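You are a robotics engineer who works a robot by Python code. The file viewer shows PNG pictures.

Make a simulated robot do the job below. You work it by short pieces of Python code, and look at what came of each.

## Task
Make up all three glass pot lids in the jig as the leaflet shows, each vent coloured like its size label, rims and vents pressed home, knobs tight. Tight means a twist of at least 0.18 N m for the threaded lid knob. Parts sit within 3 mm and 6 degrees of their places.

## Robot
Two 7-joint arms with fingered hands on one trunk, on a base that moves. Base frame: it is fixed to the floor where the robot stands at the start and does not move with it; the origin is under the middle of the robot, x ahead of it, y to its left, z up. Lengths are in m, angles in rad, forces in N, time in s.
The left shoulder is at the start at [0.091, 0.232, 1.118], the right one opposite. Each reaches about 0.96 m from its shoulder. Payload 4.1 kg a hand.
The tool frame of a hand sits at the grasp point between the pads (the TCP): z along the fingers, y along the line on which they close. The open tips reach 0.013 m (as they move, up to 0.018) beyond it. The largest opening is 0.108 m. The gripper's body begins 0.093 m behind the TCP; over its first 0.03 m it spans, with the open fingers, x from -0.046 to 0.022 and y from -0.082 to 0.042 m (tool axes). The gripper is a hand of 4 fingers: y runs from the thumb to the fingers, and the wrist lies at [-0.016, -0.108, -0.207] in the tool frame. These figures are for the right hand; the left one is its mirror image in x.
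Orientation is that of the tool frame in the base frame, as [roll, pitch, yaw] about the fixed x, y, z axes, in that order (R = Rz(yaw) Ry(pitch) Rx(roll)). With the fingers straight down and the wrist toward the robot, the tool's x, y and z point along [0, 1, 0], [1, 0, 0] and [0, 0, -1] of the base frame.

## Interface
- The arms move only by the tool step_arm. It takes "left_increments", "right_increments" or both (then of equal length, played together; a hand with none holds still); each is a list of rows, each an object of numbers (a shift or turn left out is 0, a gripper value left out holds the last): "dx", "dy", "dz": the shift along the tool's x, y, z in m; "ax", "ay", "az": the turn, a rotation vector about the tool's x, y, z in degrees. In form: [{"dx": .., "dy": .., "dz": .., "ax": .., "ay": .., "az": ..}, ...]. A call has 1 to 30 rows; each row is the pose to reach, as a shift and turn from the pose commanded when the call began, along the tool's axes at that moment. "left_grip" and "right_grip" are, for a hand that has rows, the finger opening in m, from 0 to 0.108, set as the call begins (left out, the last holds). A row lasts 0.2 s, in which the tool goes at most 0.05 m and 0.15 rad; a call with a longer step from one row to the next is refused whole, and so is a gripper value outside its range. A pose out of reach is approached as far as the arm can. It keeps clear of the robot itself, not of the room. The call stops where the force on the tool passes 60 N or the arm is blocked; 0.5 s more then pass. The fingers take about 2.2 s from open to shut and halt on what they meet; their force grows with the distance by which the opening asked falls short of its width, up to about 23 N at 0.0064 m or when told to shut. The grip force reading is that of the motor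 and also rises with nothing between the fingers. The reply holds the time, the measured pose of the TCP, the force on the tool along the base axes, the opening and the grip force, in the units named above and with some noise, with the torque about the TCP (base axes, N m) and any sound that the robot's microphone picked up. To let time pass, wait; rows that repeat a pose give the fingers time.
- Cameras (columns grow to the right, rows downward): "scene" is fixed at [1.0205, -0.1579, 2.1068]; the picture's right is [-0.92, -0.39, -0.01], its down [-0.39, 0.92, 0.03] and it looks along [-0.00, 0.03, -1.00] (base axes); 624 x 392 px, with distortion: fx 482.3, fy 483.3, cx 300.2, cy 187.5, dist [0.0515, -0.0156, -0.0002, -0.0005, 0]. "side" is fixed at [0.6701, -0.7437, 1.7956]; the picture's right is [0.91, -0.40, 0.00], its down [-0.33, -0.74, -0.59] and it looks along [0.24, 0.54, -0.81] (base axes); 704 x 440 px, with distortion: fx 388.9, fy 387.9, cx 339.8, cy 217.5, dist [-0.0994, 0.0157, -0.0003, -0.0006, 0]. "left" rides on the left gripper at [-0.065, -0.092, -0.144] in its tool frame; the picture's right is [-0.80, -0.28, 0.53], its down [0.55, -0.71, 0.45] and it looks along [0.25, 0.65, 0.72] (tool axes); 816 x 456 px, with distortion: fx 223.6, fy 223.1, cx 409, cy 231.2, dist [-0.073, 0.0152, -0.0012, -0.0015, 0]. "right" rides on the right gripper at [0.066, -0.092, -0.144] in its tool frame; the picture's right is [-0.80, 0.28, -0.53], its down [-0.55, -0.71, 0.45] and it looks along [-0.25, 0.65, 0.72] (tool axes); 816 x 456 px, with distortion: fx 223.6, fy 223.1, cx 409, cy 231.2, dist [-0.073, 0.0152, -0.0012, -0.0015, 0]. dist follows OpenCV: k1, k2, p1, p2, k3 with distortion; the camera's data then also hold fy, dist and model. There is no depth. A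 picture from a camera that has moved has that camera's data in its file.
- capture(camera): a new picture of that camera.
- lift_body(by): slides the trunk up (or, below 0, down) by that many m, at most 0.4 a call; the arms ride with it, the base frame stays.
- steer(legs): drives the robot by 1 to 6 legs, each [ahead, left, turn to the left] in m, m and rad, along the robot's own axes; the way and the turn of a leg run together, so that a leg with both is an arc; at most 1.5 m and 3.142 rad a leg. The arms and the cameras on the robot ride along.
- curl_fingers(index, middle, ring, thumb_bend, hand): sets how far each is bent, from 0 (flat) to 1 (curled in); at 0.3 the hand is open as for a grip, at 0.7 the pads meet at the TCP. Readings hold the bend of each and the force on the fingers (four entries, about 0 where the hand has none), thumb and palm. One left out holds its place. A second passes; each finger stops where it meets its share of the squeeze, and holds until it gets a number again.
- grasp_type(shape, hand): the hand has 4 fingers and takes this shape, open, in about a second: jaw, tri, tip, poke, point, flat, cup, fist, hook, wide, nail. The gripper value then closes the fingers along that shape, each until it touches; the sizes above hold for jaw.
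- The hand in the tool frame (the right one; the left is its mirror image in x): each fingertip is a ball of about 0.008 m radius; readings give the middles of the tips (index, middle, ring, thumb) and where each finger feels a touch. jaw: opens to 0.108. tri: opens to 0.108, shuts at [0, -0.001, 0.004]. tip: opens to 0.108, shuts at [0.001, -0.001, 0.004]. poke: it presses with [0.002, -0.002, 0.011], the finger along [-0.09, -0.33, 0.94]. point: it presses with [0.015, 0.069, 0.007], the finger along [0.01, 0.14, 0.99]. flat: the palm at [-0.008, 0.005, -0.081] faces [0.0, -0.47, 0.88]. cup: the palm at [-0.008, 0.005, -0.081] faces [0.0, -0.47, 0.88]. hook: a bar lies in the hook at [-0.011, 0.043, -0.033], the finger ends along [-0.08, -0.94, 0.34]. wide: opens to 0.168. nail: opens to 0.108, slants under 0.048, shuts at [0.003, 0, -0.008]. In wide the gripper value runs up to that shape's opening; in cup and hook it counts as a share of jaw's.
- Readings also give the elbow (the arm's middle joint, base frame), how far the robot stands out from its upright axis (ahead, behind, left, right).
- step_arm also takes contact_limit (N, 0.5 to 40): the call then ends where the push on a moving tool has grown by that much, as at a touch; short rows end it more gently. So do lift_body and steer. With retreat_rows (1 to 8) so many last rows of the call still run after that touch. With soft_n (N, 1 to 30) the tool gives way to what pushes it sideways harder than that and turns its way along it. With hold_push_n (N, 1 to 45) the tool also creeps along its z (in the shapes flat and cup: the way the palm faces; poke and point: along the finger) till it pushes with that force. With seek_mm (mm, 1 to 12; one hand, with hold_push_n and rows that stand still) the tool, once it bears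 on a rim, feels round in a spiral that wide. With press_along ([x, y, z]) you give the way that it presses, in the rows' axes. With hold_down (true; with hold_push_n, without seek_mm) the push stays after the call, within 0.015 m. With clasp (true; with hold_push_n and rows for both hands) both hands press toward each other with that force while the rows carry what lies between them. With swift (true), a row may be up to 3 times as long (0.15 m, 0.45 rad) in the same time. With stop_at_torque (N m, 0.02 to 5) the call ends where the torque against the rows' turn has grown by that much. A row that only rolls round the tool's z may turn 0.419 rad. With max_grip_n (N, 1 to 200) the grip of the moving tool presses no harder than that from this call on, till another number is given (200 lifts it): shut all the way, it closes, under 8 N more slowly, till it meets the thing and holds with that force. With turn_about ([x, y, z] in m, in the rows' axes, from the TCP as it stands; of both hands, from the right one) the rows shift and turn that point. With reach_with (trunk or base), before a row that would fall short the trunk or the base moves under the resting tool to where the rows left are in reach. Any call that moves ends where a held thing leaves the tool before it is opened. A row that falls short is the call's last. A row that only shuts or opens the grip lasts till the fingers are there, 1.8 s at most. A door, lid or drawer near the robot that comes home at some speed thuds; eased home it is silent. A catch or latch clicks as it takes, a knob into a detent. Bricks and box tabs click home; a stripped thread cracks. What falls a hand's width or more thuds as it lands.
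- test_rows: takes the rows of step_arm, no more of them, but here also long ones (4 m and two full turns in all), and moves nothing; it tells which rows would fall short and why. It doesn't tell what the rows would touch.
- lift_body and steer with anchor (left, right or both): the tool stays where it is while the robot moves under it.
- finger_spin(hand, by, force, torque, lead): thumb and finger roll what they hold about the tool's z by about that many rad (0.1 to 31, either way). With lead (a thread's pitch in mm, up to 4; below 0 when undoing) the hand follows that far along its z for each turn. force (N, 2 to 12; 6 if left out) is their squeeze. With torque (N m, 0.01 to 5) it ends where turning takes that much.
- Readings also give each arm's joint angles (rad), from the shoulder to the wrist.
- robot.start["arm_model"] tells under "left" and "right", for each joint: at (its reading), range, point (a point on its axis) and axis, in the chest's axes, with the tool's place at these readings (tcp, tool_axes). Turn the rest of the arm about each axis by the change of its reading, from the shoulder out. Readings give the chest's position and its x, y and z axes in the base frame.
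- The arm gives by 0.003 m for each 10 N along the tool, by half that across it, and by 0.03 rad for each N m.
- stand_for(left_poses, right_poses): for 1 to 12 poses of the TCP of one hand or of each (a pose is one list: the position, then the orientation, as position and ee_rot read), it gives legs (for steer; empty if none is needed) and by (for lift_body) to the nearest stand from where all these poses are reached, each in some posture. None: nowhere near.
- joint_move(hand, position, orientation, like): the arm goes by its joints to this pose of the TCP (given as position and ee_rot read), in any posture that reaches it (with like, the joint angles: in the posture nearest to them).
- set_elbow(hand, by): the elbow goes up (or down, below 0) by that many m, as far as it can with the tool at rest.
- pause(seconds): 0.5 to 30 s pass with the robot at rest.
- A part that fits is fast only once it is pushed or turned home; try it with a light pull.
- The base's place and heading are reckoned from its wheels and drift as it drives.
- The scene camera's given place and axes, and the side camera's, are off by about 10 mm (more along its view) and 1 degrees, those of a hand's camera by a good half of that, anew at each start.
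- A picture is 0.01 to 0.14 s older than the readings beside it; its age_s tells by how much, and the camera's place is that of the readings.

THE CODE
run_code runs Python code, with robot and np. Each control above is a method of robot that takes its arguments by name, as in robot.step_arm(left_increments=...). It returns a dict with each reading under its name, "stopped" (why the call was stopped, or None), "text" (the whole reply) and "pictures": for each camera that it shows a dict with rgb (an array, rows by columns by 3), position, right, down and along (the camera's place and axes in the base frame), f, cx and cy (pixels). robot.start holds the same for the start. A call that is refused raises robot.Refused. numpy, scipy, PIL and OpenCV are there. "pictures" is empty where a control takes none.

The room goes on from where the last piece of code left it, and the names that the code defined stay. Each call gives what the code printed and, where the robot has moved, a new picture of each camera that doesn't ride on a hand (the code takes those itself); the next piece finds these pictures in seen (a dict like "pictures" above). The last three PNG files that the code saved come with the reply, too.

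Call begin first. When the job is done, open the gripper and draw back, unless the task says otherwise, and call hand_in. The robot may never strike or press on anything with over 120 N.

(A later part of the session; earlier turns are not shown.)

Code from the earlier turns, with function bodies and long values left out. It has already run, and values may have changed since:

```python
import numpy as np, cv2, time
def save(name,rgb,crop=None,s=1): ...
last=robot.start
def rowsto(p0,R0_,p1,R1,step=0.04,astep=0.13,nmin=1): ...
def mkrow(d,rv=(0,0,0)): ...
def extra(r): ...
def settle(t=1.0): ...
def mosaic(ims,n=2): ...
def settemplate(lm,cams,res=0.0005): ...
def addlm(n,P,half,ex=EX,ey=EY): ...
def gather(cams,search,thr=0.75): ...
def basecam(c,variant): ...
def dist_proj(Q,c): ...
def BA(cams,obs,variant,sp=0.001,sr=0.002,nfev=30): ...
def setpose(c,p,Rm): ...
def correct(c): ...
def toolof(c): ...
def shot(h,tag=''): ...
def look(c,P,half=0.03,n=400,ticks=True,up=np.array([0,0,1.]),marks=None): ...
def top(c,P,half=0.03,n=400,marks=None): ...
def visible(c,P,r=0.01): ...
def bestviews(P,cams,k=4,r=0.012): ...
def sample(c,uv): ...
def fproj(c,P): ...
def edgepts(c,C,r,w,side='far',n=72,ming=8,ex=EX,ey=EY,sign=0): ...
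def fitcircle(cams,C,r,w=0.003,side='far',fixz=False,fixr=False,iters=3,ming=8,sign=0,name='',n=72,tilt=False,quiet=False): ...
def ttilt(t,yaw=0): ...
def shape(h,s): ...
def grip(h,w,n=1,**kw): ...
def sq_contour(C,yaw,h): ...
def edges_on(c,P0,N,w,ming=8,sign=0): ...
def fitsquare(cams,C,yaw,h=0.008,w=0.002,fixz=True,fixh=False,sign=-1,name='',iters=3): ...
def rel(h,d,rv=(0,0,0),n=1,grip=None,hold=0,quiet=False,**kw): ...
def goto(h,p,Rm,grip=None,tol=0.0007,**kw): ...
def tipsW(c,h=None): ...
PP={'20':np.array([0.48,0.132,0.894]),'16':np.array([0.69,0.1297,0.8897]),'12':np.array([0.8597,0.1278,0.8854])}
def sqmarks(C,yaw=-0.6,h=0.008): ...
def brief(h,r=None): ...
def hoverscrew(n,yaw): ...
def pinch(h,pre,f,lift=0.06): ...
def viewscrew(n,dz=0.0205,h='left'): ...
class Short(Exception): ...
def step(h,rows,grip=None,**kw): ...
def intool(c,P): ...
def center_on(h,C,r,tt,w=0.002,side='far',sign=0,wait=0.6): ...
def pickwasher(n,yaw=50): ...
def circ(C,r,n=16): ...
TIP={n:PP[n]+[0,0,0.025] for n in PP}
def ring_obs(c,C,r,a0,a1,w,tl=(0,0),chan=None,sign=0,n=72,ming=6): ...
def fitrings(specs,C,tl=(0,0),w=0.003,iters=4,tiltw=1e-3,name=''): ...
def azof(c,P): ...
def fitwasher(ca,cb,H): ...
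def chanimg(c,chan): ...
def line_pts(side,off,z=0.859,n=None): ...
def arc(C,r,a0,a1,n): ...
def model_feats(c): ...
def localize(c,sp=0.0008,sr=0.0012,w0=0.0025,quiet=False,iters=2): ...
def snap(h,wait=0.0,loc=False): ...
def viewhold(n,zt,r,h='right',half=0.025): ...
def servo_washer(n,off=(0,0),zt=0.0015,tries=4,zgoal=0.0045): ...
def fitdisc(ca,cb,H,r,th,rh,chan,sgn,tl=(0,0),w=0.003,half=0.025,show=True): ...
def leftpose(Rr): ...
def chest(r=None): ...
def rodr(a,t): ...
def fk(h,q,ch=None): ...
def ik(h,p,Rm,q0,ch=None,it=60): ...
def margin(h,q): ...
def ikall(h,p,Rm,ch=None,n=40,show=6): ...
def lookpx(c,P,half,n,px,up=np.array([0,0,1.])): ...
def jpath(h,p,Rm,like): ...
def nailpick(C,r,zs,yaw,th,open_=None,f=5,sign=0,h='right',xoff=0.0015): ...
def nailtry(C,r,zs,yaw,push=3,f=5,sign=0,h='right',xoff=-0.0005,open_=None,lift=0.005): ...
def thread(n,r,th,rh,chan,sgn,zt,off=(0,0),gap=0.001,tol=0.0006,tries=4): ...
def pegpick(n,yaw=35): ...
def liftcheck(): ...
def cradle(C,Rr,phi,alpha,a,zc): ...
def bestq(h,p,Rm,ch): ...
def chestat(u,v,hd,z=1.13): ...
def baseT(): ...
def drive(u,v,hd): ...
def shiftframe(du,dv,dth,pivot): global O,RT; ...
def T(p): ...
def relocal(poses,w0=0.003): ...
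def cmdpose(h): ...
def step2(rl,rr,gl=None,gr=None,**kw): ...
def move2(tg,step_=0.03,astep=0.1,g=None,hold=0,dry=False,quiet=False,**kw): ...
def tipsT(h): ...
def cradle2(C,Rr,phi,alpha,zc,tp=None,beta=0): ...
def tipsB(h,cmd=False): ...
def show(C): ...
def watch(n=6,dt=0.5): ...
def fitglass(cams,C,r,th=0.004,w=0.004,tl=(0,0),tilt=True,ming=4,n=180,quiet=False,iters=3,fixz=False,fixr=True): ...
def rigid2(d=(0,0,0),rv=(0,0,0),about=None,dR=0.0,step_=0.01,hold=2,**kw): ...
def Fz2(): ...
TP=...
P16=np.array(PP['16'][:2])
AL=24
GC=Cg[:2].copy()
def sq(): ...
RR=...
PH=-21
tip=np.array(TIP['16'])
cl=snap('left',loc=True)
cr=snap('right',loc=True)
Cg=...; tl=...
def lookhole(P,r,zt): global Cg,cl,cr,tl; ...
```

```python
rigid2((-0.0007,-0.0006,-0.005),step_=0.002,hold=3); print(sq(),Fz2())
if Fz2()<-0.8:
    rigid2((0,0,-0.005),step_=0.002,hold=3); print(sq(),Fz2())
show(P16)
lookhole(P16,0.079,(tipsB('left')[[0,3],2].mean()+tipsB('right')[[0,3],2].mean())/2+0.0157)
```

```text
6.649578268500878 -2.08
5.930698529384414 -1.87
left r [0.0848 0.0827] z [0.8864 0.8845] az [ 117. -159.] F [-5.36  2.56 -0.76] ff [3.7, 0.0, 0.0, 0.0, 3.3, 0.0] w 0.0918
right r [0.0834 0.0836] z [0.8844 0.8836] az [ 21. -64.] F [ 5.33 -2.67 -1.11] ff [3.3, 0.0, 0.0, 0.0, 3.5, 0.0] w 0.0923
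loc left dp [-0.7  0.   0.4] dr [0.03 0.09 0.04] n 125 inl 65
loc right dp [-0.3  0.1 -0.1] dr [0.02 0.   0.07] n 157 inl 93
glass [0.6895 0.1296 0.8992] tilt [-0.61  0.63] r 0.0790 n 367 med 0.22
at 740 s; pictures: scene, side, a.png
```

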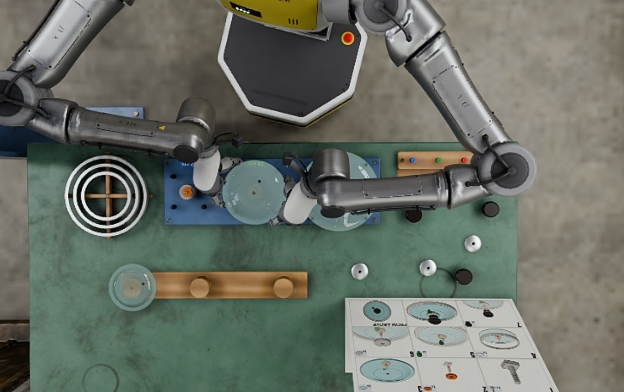

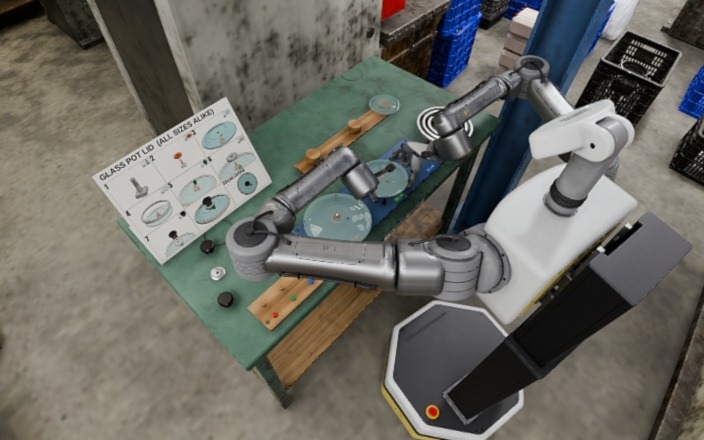

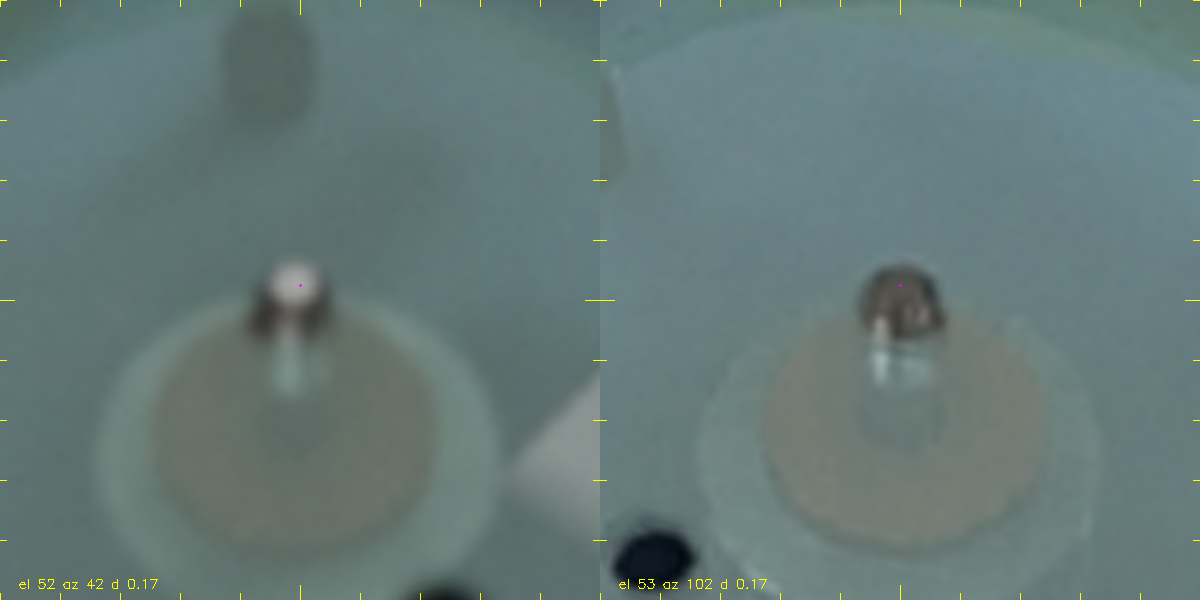

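```python
rigid2((0.0002,0,-0.009),(0.3,-0.3,0),about=Cg+[0,0,0.01],step_=0.002,hold=3); print(sq(),Fz2())
for i in range(4):
    if Fz2()>-0.8: break
    rigid2((0,0,-0.0015),step_=0.002,hold=3); print(sq(),Fz2())
show(P16)
lookhole(P16,0.079,0.887)
save('b.png',mosaic([look(cl,[0.77,0.10,0.885],0.07,600),look(cr,[0.61,0.155,0.885],0.07,600)]))
```

```text
5.119504948739475 -1.8599999999999999
5.980221864832273 -2.38
5.835739943246315 -0.35
left r [0.0848 0.0822] z [0.8728 0.8701] az [ 116. -159.] F [-5.33  1.81 -0.25] ff [3.5, 0.0, 0.1, 0.0, 3.5, 0.1] w 0.0918
right r [0.0853 0.0835] z [0.8725 0.8703] az [ 21. -63.] F [ 5.43 -2.74 -0.1 ] ff [3.0, 0.0, 0.1, 0.0, 3.7, 0.1] w 0.0923
loc left dp [-0.5  0.9  0.4] dr [ 0.06 -0.02  0.07] n 117 inl 66
loc right dp [-0.1  0.1  0.4] dr [ 0.01 -0.03  0.06] n 126 inl 70
glass [0.6907 0.1293 0.887 ] tilt [0.27 0.03] r 0.0790 n 363 med 0.22
at 744 s; pictures: scene, side, a.png, b.png
```

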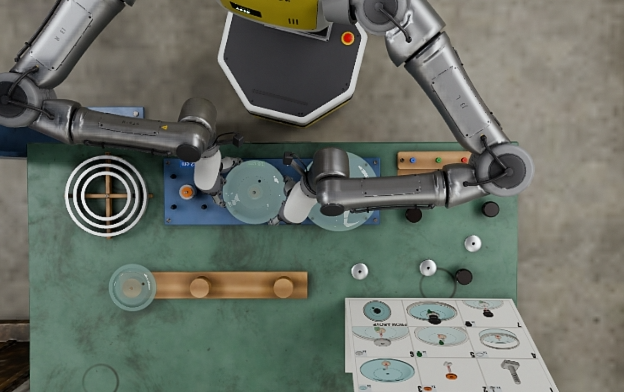

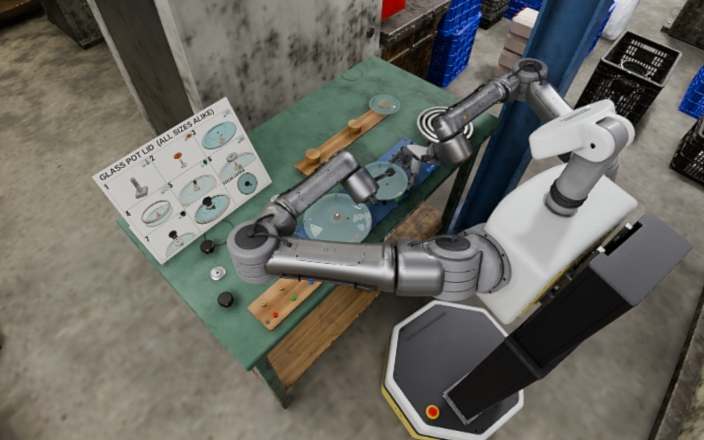

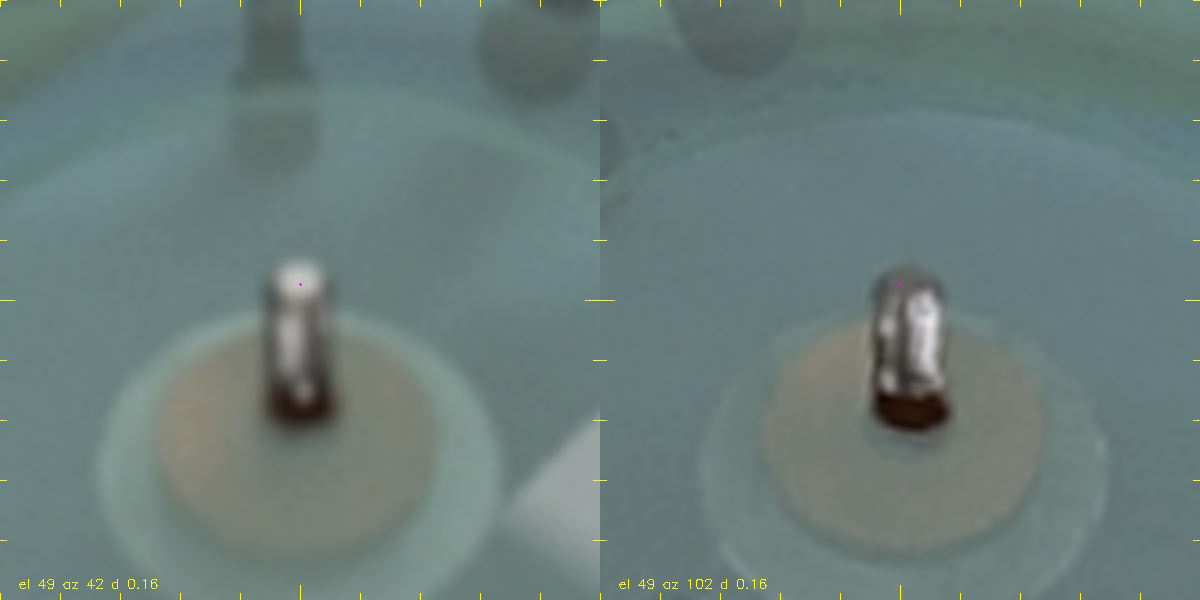

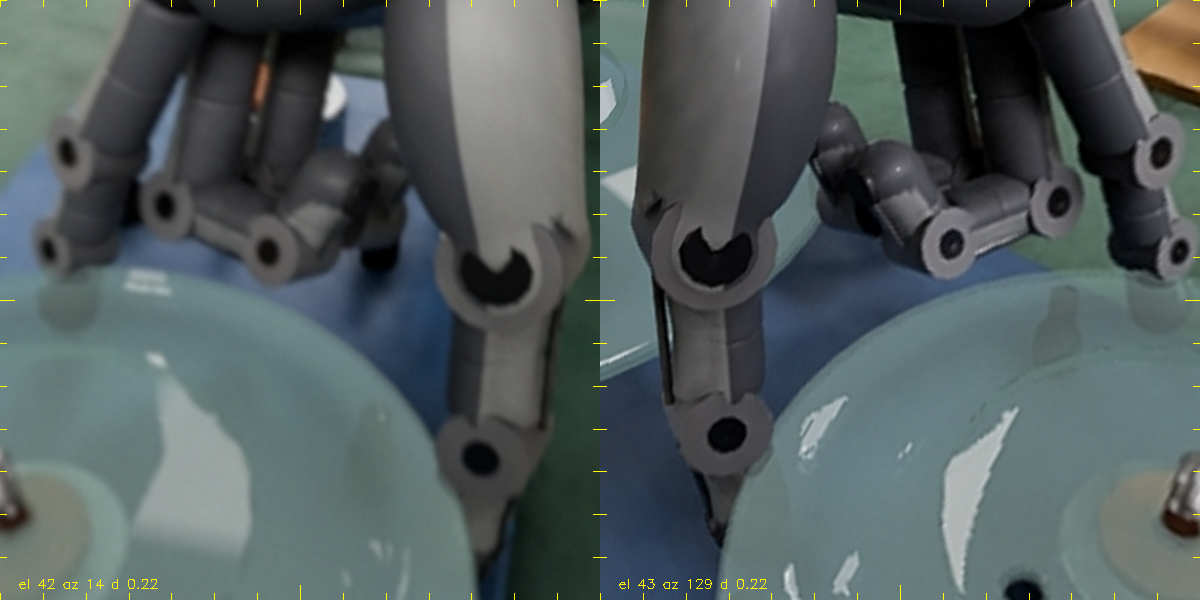

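```python
def soft(fn,*a,**k):
    try: return fn(*a,**k)
    except Short as e:
        if 'held thing left' in str(e): print('(released)'); return None
        raise
def release(P,Rout,ph,al,z0):
    for i in range(3):
        r=soft(move2,cradle2(P,Rout,ph,al,z0,TP),0.002,0.03,hold=2,quiet=True)
        if r is not None: break
    show(P)
    move2(cradle2(P,Rout+0.003,ph,al,z0+0.035,TP),0.01,0.05,hold=2,quiet=True)
release(P16,0.0915,PH,AL,0.873)
cl=snap('left',loc=True);cr=snap('right',loc=True)
for cs in([cl],[cr],[cl,cr]): Cg,tl=fitglass(cs,[*P16,0.886],0.079)
save('a.png',mosaic([look(cl,[*P16,0.885],0.12,600),look(cr,[*P16,0.885],0.12,600)]))
move2(cradle2(P16,0.095,PH,AL,0.965,TP),0.02,0.05,quiet=True)
```

```text
left t 745.4 p [0.6286 0.1547 0.8777] ori [  0.21 -24.24 -17.48] F [-0.  -1.1  0.5] T [0.03 0.01 0.02] w 0.0933 gf 0.0 stop stopped in row 7 (right hand): the held thing left the tool; the commanded pose is now the measured one
right t 745.4 p [0.7519 0.1066 0.8776] ori [  0.21  23.72 -24.08] F [-0.4 -0.1  0.4] T [ 0.02 -0.01  0.01] w 0.0939 gf 0.0 stop stopped in row 7 (right hand): the held thing left the tool; the commanded pose is now the measured one
(released)
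left r [0.0926 0.0922] z [0.8746 0.8728] az [ 123. -164.] F [-0.06  0.06 -0.05] ff [0.0, 0.0, 0.0, 0.0, 0.0, 0.0] w 0.0933
right r [0.0921 0.0911] z [0.8733 0.8721] az [ 16. -57.] F [ 0.07 -0.06 -0.1 ] ff [0.0, 0.0, 0.0, 0.0, 0.0, 0.0] w 0.0927
loc left dp [-0.1 -0.2  0.9] dr [0.03 0.04 0.01] n 188 inl 90
loc right dp [-0.5 -0.5 -0.3] dr [-0.   -0.04  0.08] n 185 inl 114
glass [0.6892 0.1293 0.8871] tilt [ 0.06 -0.19] r 0.0790 n 190 med 0.20
glass [0.6904 0.129  0.8871] tilt [0.42 0.15] r 0.0790 n 193 med 0.15
glass [0.69   0.129  0.8866] tilt [ 0.76 -0.14] r 0.0790 n 384 med 0.26
at 750 s; pictures: scene, side, a.png
```

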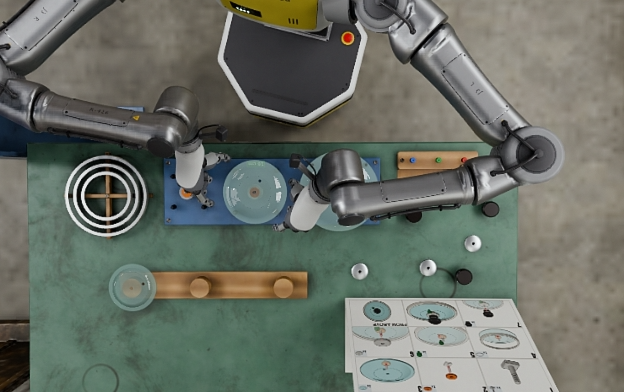

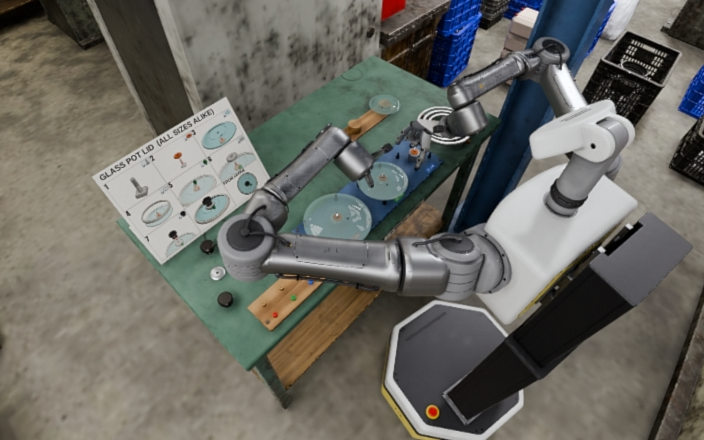

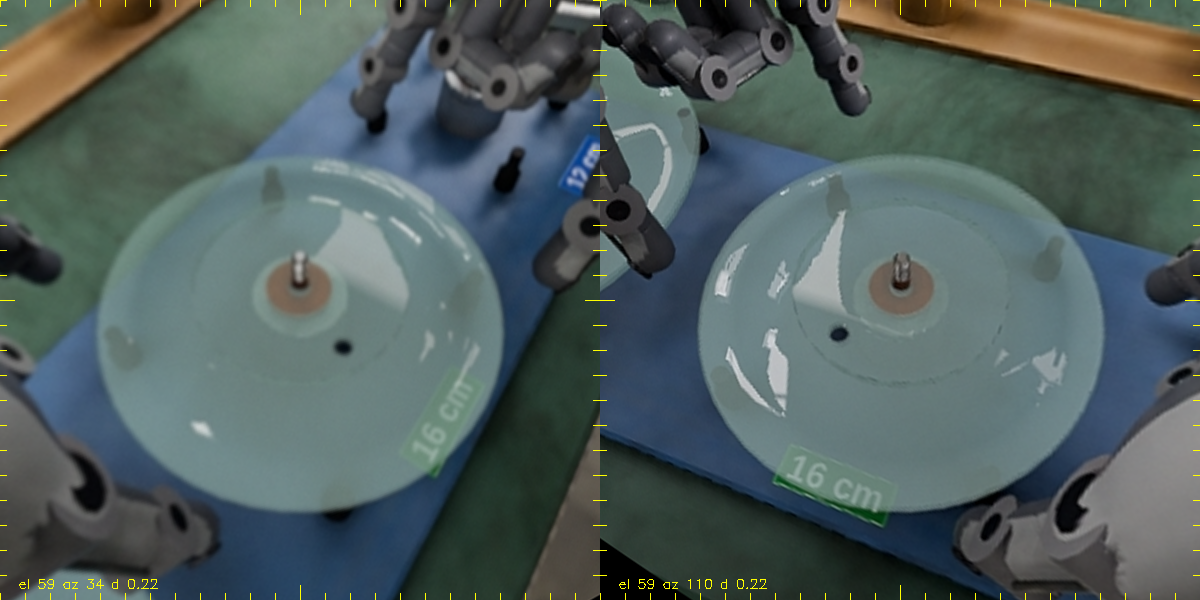

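```python
def reach2(tg,n=8):
    cur={h:cmdpose(h) for h in tg}
    rows={h:rowsto(*cur[h],*tg[h],9,9,nmin=n) for h in tg}
    t=robot.test_rows(left_increments=rows['left'],right_increments=rows['right'])['text']
    return 'ok' if 'every row is in reach' in t else t.split('left fingertips')[0][:420].replace('\n',' ')
def TPw(a): return {'left':(np.array([0.0002,a,0.0049]),np.array([0.0055,-a,0.0025])),'right':(np.array([0.0002,a,0.005]),np.array([-0.005,-a,0.0028]))}
GC=np.array([1.002,0.3657]); P12=np.array(PP['12'][:2])
for phi in(-15,-20,-25,-30,-35,-45):
    print('phi',phi)
    for Cc,z in((GC,0.93),(GC,0.866),(P12,0.93),(P12,0.87)):
        print('  ',Cc,z,reach2(cradle2(Cc,0.064,phi,24,z,TPw(0.045))))
```

```text
phi -15
   [1.002  0.3657] 0.93 ok
   [1.002  0.3657] 0.866 ok
   [0.8597 0.1278] 0.93 ok
   [0.8597 0.1278] 0.87 ok
phi -20
   [1.002  0.3657] 0.93 ok
   [1.002  0.3657] 0.866 ok
   [0.8597 0.1278] 0.93 ok
   [0.8597 0.1278] 0.87 ok
phi -25
   [1.002  0.3657] 0.93 ok
   [1.002  0.3657] 0.866 ok
   [0.8597 0.1278] 0.93 ok
   [0.8597 0.1278] 0.87 ok
phi -30
   [1.002  0.3657] 0.93 ok
   [1.002  0.3657] 0.866 ok
   [0.8597 0.1278] 0.93 ok
   [0.8597 0.1278] 0.87 ok
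phi -35
   [1.002  0.3657] 0.93 left hand would fall short: row 8 (row 8: joint 7 at its end (1 is at the shoulder); short by 0.01 m and 0.0 rad; another posture of the arm reaches the last pose; with reach_with the robot looks for a place from which the rows are in reach) 
   [1.002  0.3657] 0.866 left hand would fall short: row 8 (row 8: joint 7 at its end (1 is at the shoulder); short by 0.019 m and 0.017 rad; another posture of the arm reaches the last pose; with reach_with the robot looks for a place from which the rows are in reach) 
   [0.8597 0.1278] 0.93 ok
   [0.8597 0.1278] 0.87 ok
phi -45
   [1.002  0.3657] 0.93 left hand would fall short: row 8 (row 8: joint 3, 5 at its end (1 is at the shoulder); short by 0.032 m and 0.017 rad; no clear posture reaches the last pose from here; it does with the base 0.1 m ahead and 0.0 to the left; it does with the tool turned by [0.436, 0.244, 0.157] rad about the base axes; with reach_with the robot looks for a place from which the rows are in reach) 
   [1.002  0.3657] 0.866 left hand would fall short: row 8 (row 8: joint 3, 5 at its end (1 is at the shoulder); short by 0.037 m and 0.035 rad; no clear posture reaches the last pose from here; it does with the base 0.1 m ahead and 0.0 to the left; with reach_with the robot looks for a place from which the rows are in reach) 
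   [0.8597 0.1278] 0.93 ok
   [0.8597 0.1278] 0.87 ok
at 750 s; pictures: scene, side
```

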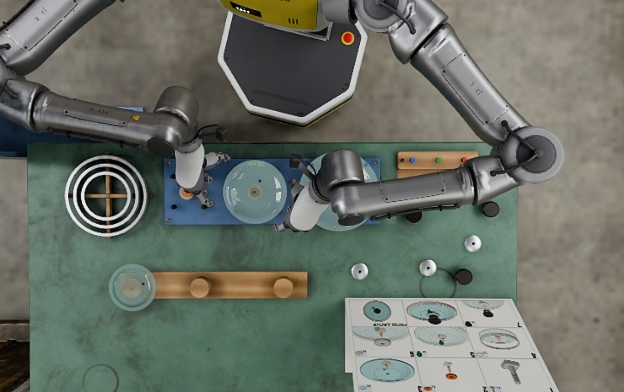

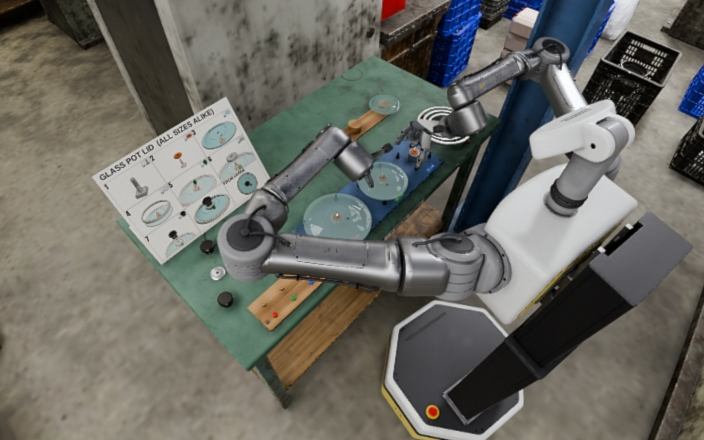

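```python
z=[mkrow((0,0,0))]*6
step2(z,z,0.068,0.068); settle(0.6)
TP={h:tipsT(h) for h in('left','right')}; print(TP)
PH=-21
move2(cradle2(GC,0.075,PH,AL,0.965,TP),0.03,0.08,quiet=True)
print('elbows',T(np.array(last['left_elbow'])),T(np.array(last['right_elbow'])))
move2(cradle2(GC,0.071,PH,AL,0.905,TP),0.015,0.08,hold=3,quiet=True); show(GC)
print('elbows',T(np.array(last['left_elbow'])),T(np.array(last['right_elbow'])))
cl=snap('left');cr=snap('right')
for cs in([cl],[cr],[cl,cr]): Cg,tl=fitglass(cs,[*GC,0.879],0.059)
for c in(cl,cr): print(np.linalg.norm(tipsW(c)[[0,3],:2]-Cg[:2],axis=1),tipsW(c)[[0,3],2])
save('a.png',mosaic([look(cl,[*GC,0.885],0.10,600),look(cr,[*GC,0.885],0.10,600)]))
print(last['left_joint angles'],last['right_joint angles'])
```

```text
{'left': (array([-0.0003,  0.0411,  0.0046]), array([ 0.0038, -0.0416,  0.0031])), 'right': (array([-0.0008,  0.0417,  0.0035]), array([-0.0029, -0.041 ,  0.0026]))}
elbows [0.5382 0.1253 1.1499] [ 1.1696 -0.1289  1.1565]
left r [0.0729 0.074 ] z [0.9056 0.9058] az [ 125. -166.] F [ 0.04 -0.03  0.09] ff [0.1, 0.1, 0.1, 0.0, 0.1, 0.1] w 0.0687
right r [0.0712 0.0712] z [0.9043 0.9044] az [ 15. -56.] F [-0.05  0.11 -0.09] ff [0.1, 0.0, 0.0, 0.0, 0.0, 0.0] w 0.0687
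elbows [0.5437 0.1208 1.1185] [ 1.1631 -0.1226  1.1276]
glass [1.0016 0.3649 0.88  ] tilt [0.5  0.05] r 0.0590 n 194 med 0.24
glass [1.0034 0.3644 0.8786] tilt [0.36 0.12] r 0.0590 n 195 med 0.21
glass [1.0026 0.3649 0.8776] tilt [ 1.47 -0.87] r 0.0590 n 371 med 0.29
[0.0737 0.0746] [0.905  0.9053]
[0.0708 0.0712] [0.9042 0.9042]
[1.461, 0.232, -1.148, 0.571, -1.794, 0.782, -2.435] [1.227, 0.974, -1.203, 1.073, -1.567, 0.71, -2.543]
at 759 s; pictures: scene, side, a.png
```

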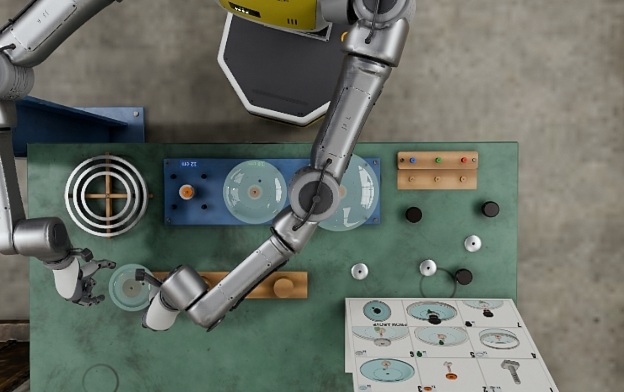

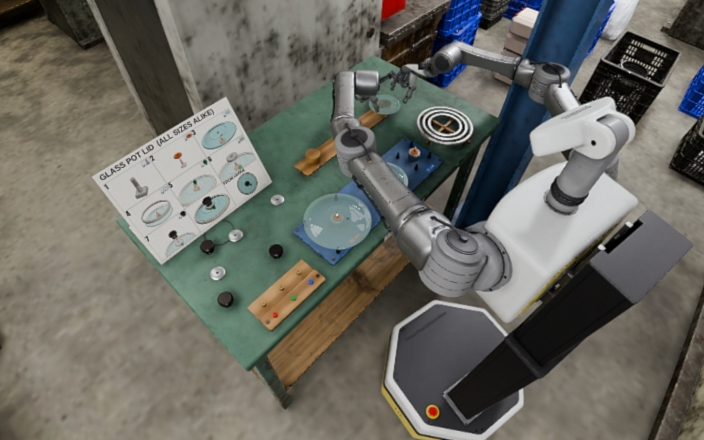

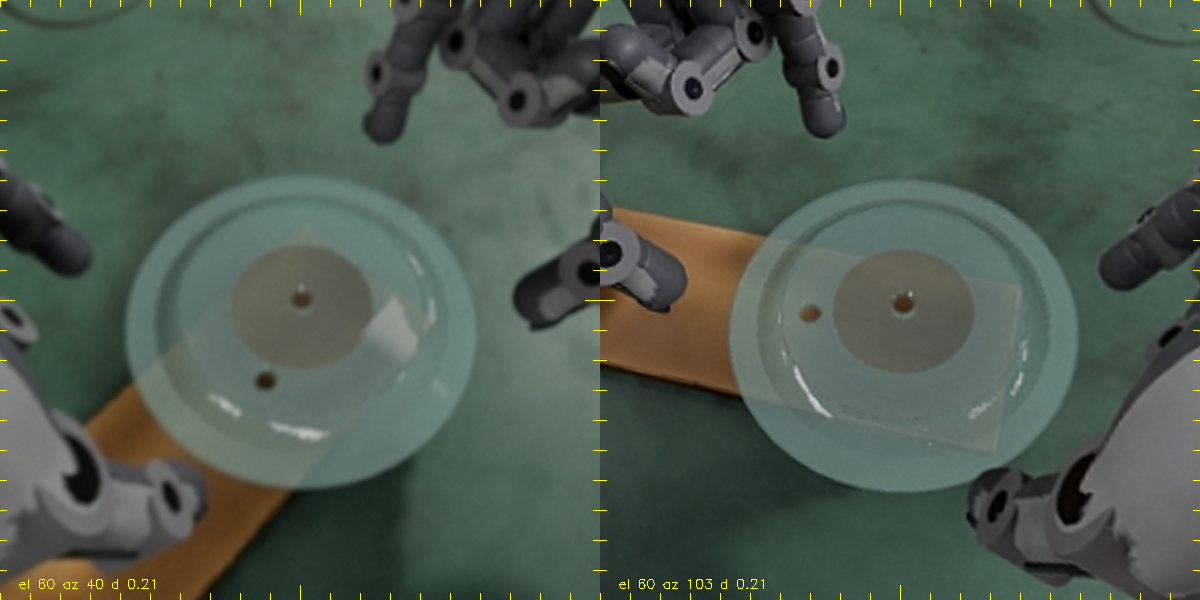

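```python
GC=np.array([1.0027,0.3647])
move2(cradle2(GC,0.0695,PH,AL,0.875,TP),0.005,0.05,hold=2,contact_limit=2.5,quiet=True); show(GC)
move2(cradle2(GC,0.0670,PH,AL,0.8665,TP),0.003,0.05,hold=3,contact_limit=2.5,quiet=True); show(GC)
for RR in np.arange(0.0650,0.057,-0.001):
    move2(cradle2(GC,RR,PH,AL,0.8665,TP),0.001,0.05,hold=3,quiet=True); print('RR',round(RR,4),'sq',round(sq(),2),Fz2())
    if sq()>3.5: break
show(GC)
cl=snap('left');cr=snap('right')
Cg,tl=fitglass([cr],[*GC,0.879],0.059)
move2(cradle2(GC,RR-0.0005,PH,AL,0.8725,TP),0.002,0.05,hold=3,quiet=True); show(GC)
watch(4)
cl=snap('left');cr=snap('right')
for cs in([cl],[cr]): Cg,tl=fitglass(cs,[*GC,0.885],0.059)
save('a.png',mosaic([look(cl,[*GC,0.885],0.10,600),look(cr,[*GC,0.885],0.10,600)]))
print(last['left_touch'],last['right_touch'])
```

```text
left r [0.0689 0.0698] z [0.8736 0.8737] az [ 123. -164.] F [0.3  0.12 0.16] ff [0.0, 0.1, 0.1, 0.0, 0.1, 0.0] w 0.0687
right r [0.0707 0.0699] z [0.8753 0.8754] az [ 16. -56.] F [ 0.08 -0.1  -0.3 ] ff [0.1, 0.1, 0.0, 0.0, 0.1, 0.1] w 0.0687
left t 762.0 p [0.9535 0.3831 0.8717] ori [ -0.66 -23.84 -17.6 ] F [ 0.2 -0.3  1.4] T [-0.07  0.05  0.02] w 0.0687 gf 0.1 stop stopped in row 4 (left hand): the force on the tool changed by as much as was asked; the commanded pose now li
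right t 762.0 p [1.053  0.3459 0.8715] ori [ -0.09  24.01 -22.41] F [ 0.2 -0.7 -0.2] T [-0.01  0.04 -0.03] w 0.0687 gf 0.1 stop stopped in row 4 (left hand): the force on the tool changed by as much as was asked; the commanded pose now li
left r [0.0665 0.0673] z [0.8672 0.8678] az [ 121. -162.] F [ 0.2 -0.3  1.4] ff [0.0, 0.0, 0.1, 0.1, 1.8, 0.0] w 0.0687
right r [0.0685 0.0678] z [0.8679 0.868 ] az [ 17. -58.] F [ 0.22 -0.75 -0.2 ] ff [0.1, 0.0, 0.0, 0.1, 0.0, 0.0] w 0.0687
RR 0.065 sq 0.42 2.84
RR 0.064 sq 1.16 4.69
RR 0.063 sq 1.73 4.04
RR 0.062 sq 2.9 3.57
RR 0.061 sq 4.55 3.7600000000000002
left r [0.0638 0.0622] z [0.8684 0.8683] az [ 119. -162.] F [-4.96  0.57  3.77] ff [2.8, 0.1, 0.0, 0.0, 7.5, 0.0] w 0.0671
right r [0.0559 0.0552] z [0.8663 0.8667] az [ 14. -53.] F [ 4.57 -0.09 -0.01] ff [5.0, 0.0, 0.0, 0.0, 3.8, 0.0] w 0.0481
glass [1.0009 0.3636 0.8853] tilt [-5.04 -1.34] r 0.0590 n 190 med 0.18
left r [0.0609 0.0626] z [0.8721 0.8713] az [ 118. -158.] F [-3.14 -0.12 -0.59] ff [1.3, 0.0, 0.1, 0.0, 1.7, 0.1] w 0.0681
right r [0.0556 0.0534] z [0.8724 0.872 ] az [ 17. -56.] F [ 3.41 -0.16 -0.58] ff [2.6, 0.0, 0.0, 0.0, 0.5, 0.0] w 0.0501
771.1 l w0.0679 gf0.1 i0.0404 t-0.0397 ff 1.1 1.7 F[-2.5, 0.1, -0.6] | r w0.0501 gf0.5 i0.0333 t-0.0314 ff 2.7 0.4 F[2.6, -0.0, -0.2] |
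771.6 l w0.0662 gf0.0 i0.0420 t-0.0406 ff 1.4 1.3 F[-3.2, -0.3, -1.0] | r w0.0501 gf0.2 i0.0333 t-0.0314 ff 2.7 0.1 F[2.8, 0.0, -0.4] |
772.1 l w0.0693 gf0.2 i0.0433 t-0.0409 ff 0.7 1.7 F[-2.2, -0.2, -0.7] | r w0.0501 gf0.7 i0.0333 t-0.0314 ff 2.1 0.6 F[2.6, -0.0, -0.7] |
772.6 l w0.0621 gf4.8 i0.0381 t-0.0382 ff 2.1 1.6 F[-2.4, 0.7, -0.0] | r w0.0504 gf0.2 i0.0333 t-0.0318 ff 1.6 1.3 F[2.3, -0.5, -0.1] |
glass [0.9986 0.3647 0.8893] tilt [-5.01 -2.25] r 0.0590 n 181 med 0.29
glass [0.999  0.3642 0.8901] tilt [-5.3  -2.43] r 0.0590 n 183 med 0.19
[[-0.0022, 0.0402, -0.0043], None, None, [0.0001, -0.0394, -0.0111]] [[0.0055, 0.0355, -0.0096], None, None, [0.0043, -0.0347, -0.0163]]
at 773 s; pictures: scene, side, a.png
```

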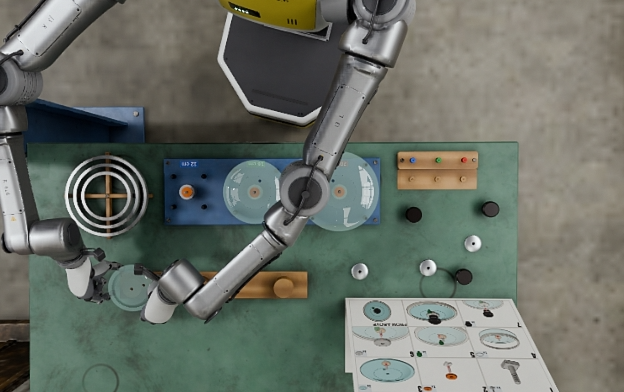

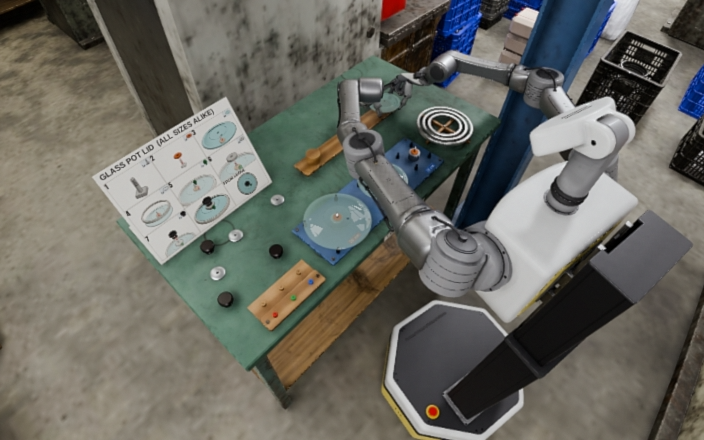

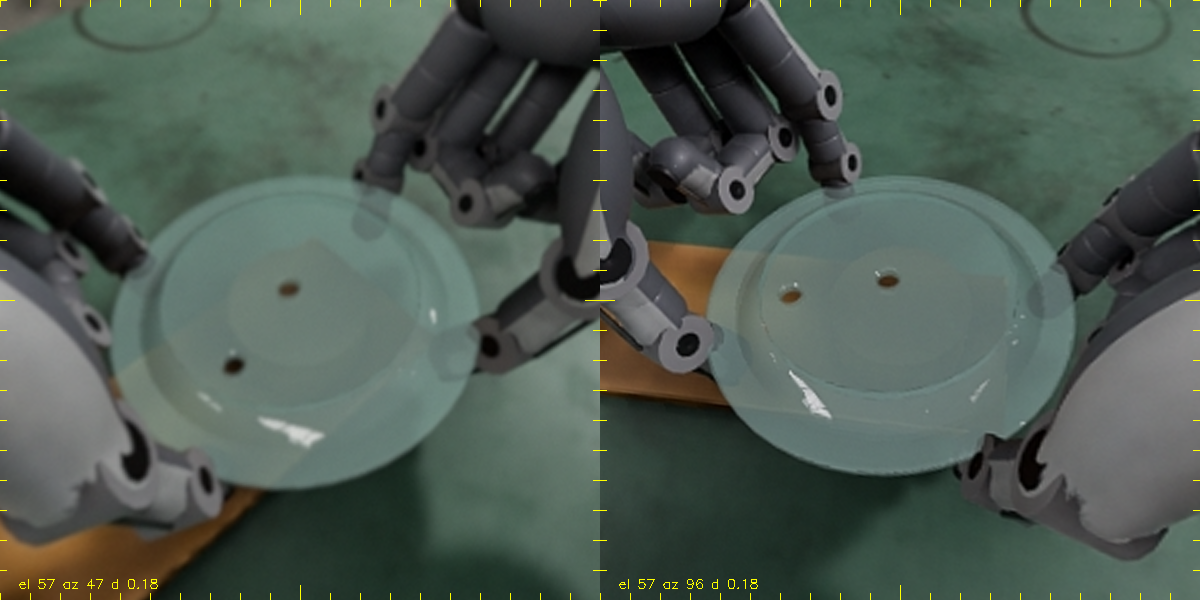

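```python
RR=0.0600
move2(cradle2(GC,RR,PH,AL,0.895,TP),0.006,0.05,hold=3,quiet=True); show(GC)
cl=snap('left');cr=snap('right')
for cs in([cl],[cr]): Cg,tl=fitglass(cs,[0.999,0.3645,0.912],0.059,tl=np.radians([-5,-2.3]))
print(last['left_touch'],last['right_touch'])
save('a.png',mosaic([look(cl,[*GC,0.905],0.10,600),look(cr,[*GC,0.905],0.10,600)]))
```

```text
left r [0.0575 0.0583] z [0.8937 0.8938] az [ 119. -159.] F [-3.4   0.77 -0.38] ff [3.0, 0.0, 0.0, 0.0, 1.4, 0.0] w 0.0609
right r [0.0559 0.0541] z [0.8952 0.8955] az [ 16. -56.] F [ 3.24 -0.85 -0.34] ff [3.5, 0.1, 0.0, 0.0, 0.7, 0.0] w 0.0508
glass [1.0004 0.3645 0.9132] tilt [-5.42 -2.4 ] r 0.0590 n 184 med 0.27
glass [1.0009 0.365  0.9131] tilt [-5.6  -2.27] r 0.0590 n 186 med 0.20
[[-0.0033, 0.0427, -0.0059], None, None, [0.0006, -0.0405, -0.0124]] [[0.0045, 0.0374, -0.0123], None, None, [0.0049, -0.0347, -0.0158]]
at 774 s; pictures: scene, side, a.png
```

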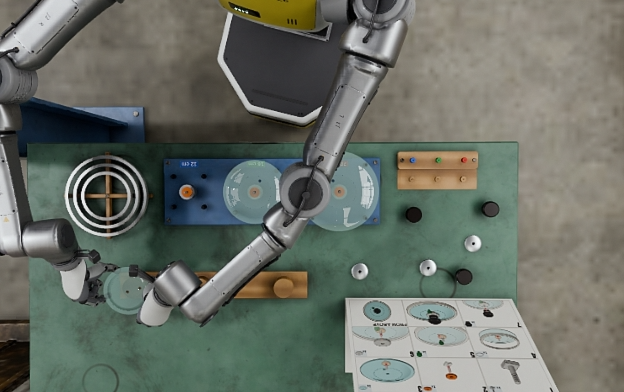

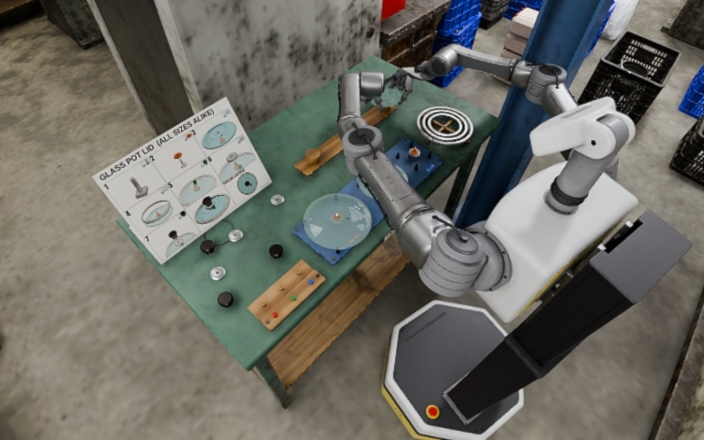

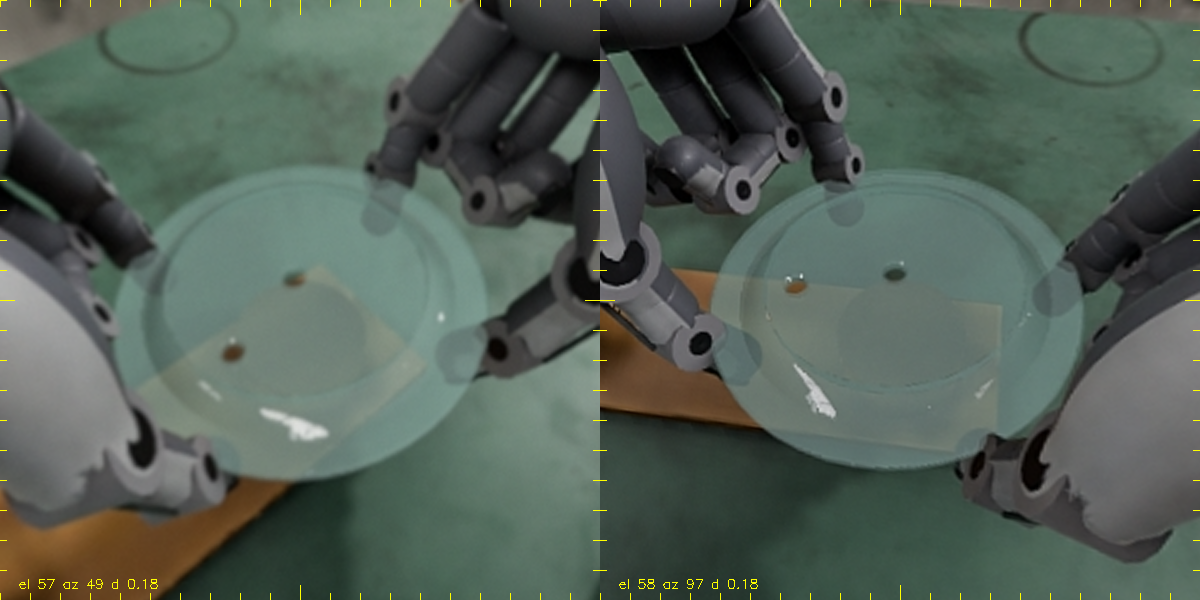

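```python
move2(cradle2(GC,RR,PH,AL,0.925,TP),0.012,0.05,hold=2,quiet=True); print(sq(),Fz2())
for k in(1/3,2/3,1):
    Ck=GC+(P12-GC)*k
    move2(cradle2(Ck,RR,PH-3*k,AL,0.925,TP),0.014,0.05,hold=2,quiet=True); print(sq(),Fz2())
    if sq()<1.8: RR-=0.001
    if sq()>6: RR+=0.001
PH=-24
tip=np.array(TIP['12'])
cl=snap('left',loc=True);cr=snap('right',loc=True)
for cs in([cl],[cr]): Cg,tl=fitglass(cs,[*(P12+[-0.002,0]),0.943],0.059,tl=np.radians([-5.5,-2.3]))
tl=np.degrees(tl); cor=np.clip(-tl*0.75,-4.5,4.5)
rigid2((*(P12-Cg[:2]),0.918-Cg[2]),(cor[0],cor[1],0),about=Cg,step_=0.008,hold=3); show(P12)
lookhole(P12,0.059,0.918)
save('b.png',mosaic([look(cl,[*P12,0.90],0.10,600),look(cr,[*P12,0.90],0.10,600)]))
```

```text
3.5891353306949596 -1.24
1.8812215454421837 -1.0
2.261233516404779 -1.18
3.1800343520073526 -0.98
loc left dp [-0.8  0.1  0.2] dr [0.02 0.02 0.07] n 155 inl 80
loc right dp [0.3 0.5 0.2] dr [ 0.02 -0.04  0.01] n 169 inl 104
glass [0.8551 0.128  0.944 ] tilt [-4.51 -0.62] r 0.0590 n 181 med 0.30
glass [0.8556 0.1274 0.9446] tilt [-4.09 -0.36] r 0.0590 n 181 med 0.18
left t 783.5 p [0.8232 0.1467 0.9046] ori [  2.73 -22.92 -21.95] F [-1.   0.1 -1.1] T [ 0.05 -0.03  0.05] w 0.0621 gf 0.7 stop stopped in row 7 (right hand): the held thing left the tool; the commanded pose is now the measured one
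right t 783.5 p [0.9037 0.1083 0.9016] ori [  2.61  25.5  -24.71] F [ 1.4 -0.7 -0.6] T [-0.03  0.05 -0.05] w 0.0718 gf 0.0 stop stopped in row 7 (right hand): the held thing left the tool; the commanded pose is now the measured one
Traceback (most recent call last):
  File "code127", line 12, in <module>
    rigid2((*(P12-Cg[:2]),0.918-Cg[2]),(cor[0],cor[1],0),about=Cg,step_=0.008,hold=3); show(P12)
    ~~~~~~^^^^^^^^^^^^^^^^^^^^^^^^^^^^^^^^^^^^^^^^^^^^^^^^^^^^^^^^^^^^^^^^^^^^^^^^^^^
  File "code108", line 9, in rigid2
    return move2(tg,step_,0.04,hold=hold,quiet=True,**kw)
  File "code95", line 27, in move2
    r=step2(rows['left'],rows['right'],g,g,**kw)
  File "code95", line 15, in step2
    if r['stopped'] and 'contact_limit' not in kw: brief('left');brief('right');raise Short(r['stopped'])
                                                                                ^^^^^^^^^^^^^^^^^^^^^^^^^
Short: stopped in row 7 (right hand): the held thing left the tool; the commanded pose is now the measured one
at 783 s; pictures: scene, side
```

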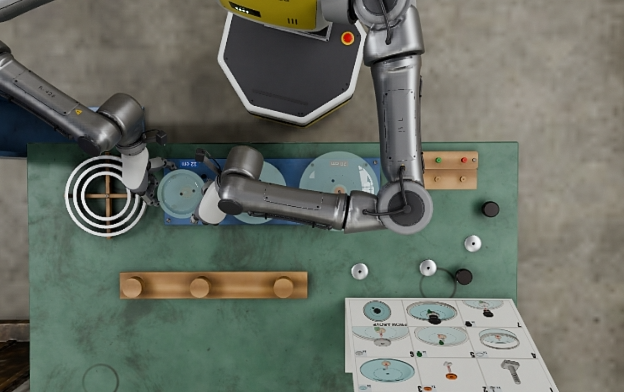

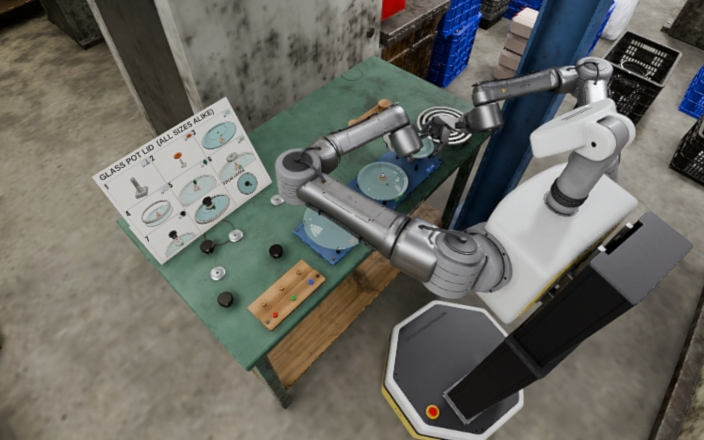

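```python
cl=snap('left');cr=snap('right')
show(P12)
print(last['left_touch'],last['right_touch'])
save('b.png',mosaic([look(cl,[*P12,0.90],0.10,600),look(cr,[*P12,0.90],0.10,600)]))
for cs in([cl],[cr]): Cg,tl=fitglass(cs,[0.864,0.127,0.914],0.059,tl=np.radians([0,4]),w=0.006)
```

```text
left r [0.0579 0.0543] z [0.9033 0.8982] az [ 112. -163.] F [-1.92  0.05 -1.01] ff [1.7, 0.1, 0.1, 0.0, 0.7, 0.0] w 0.0621
right r [0.0663 0.0647] z [0.9003 0.8955] az [ 19. -64.] F [ 1.55 -0.32 -0.42] ff [1.5, 0.1, 0.0, 0.1, 0.0, 0.1] w 0.0718
[[-0.0049, 0.0415, -0.0073], None, None, [-0.0026, -0.0395, -0.0102]] [[0.0073, 0.045, -0.0111], None, None, None]
glass [0.8634 0.1292 0.9155] tilt [-3.89  2.62] r 0.0590 n 158 med 0.30
glass [0.8639 0.1287 0.9176] tilt [ 0.39 -0.02] r 0.0590 n 190 med 0.18
at 783 s; pictures: b.png
```

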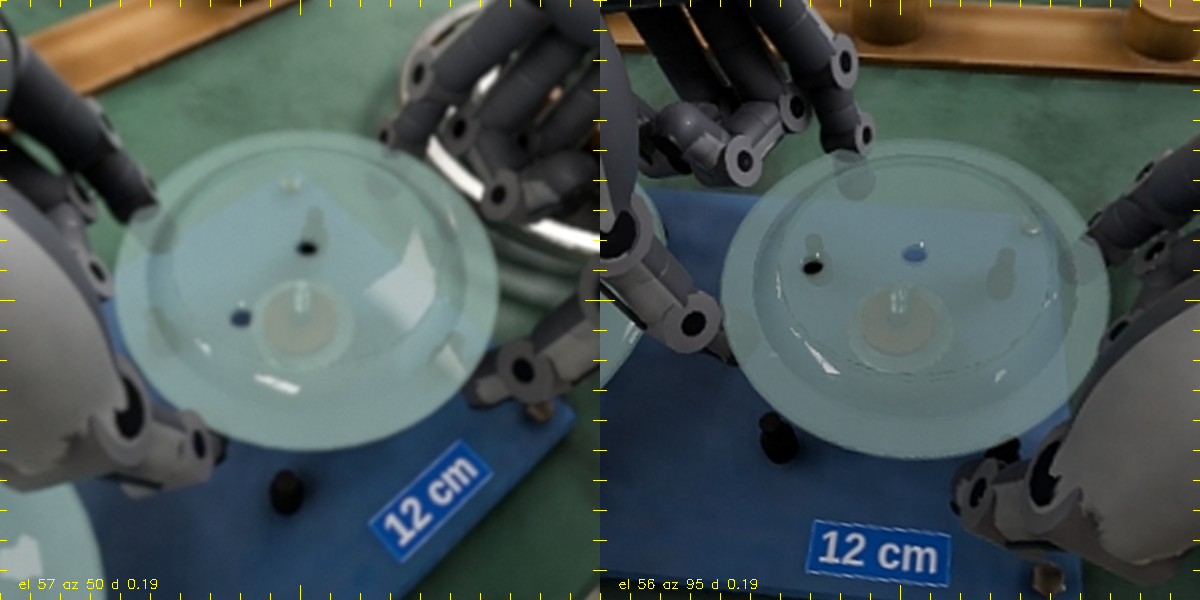

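```python
def shift1(h,d,n=2,hold=2,**kw):
    tg={k:cmdpose(k) for k in('left','right')}
    tg[h]=(tg[h][0]+np.array(d,float),tg[h][1])
    return move2(tg,np.linalg.norm(d)/n+1e-6,0.05,hold=hold,quiet=True,**kw)
soft(shift1,'right',(-0.0025,0.0038,0),n=2,hold=2)
show(P12);print(last['left_touch'],last['right_touch'])
cl=snap('left');cr=snap('right')
save('b.png',mosaic([look(cl,[*P12,0.90],0.10,600),look(cr,[*P12,0.90],0.10,600)]))
for cs in([cl],[cr]): Cg,tl=fitglass(cs,[0.863,0.129,0.917],0.059)
```

```text
left r [0.0572 0.0546] z [0.9027 0.8982] az [ 113. -164.] F [-2.71  0.85 -0.57] ff [3.1, 0.0, 0.1, 0.0, 0.9, 0.0] w 0.0615
right r [0.0639 0.0604] z [0.8989 0.8947] az [ 23. -64.] F [ 2.81 -0.77 -0.54] ff [3.9, 0.0, 0.1, 0.0, 0.9, 0.0] w 0.0692
[[-0.0046, 0.0428, -0.007], None, None, [-0.0028, -0.0361, -0.0072]] [[0.0029, 0.0457, -0.0085], None, None, [0.0009, -0.0394, -0.0068]]
glass [0.8656 0.1304 0.9138] tilt [3.97 1.27] r 0.0590 n 189 med 0.26
glass [0.8659 0.1307 0.9139] tilt [3.94 0.64] r 0.0590 n 185 med 0.18
at 785 s; pictures: scene, side, b.png
```

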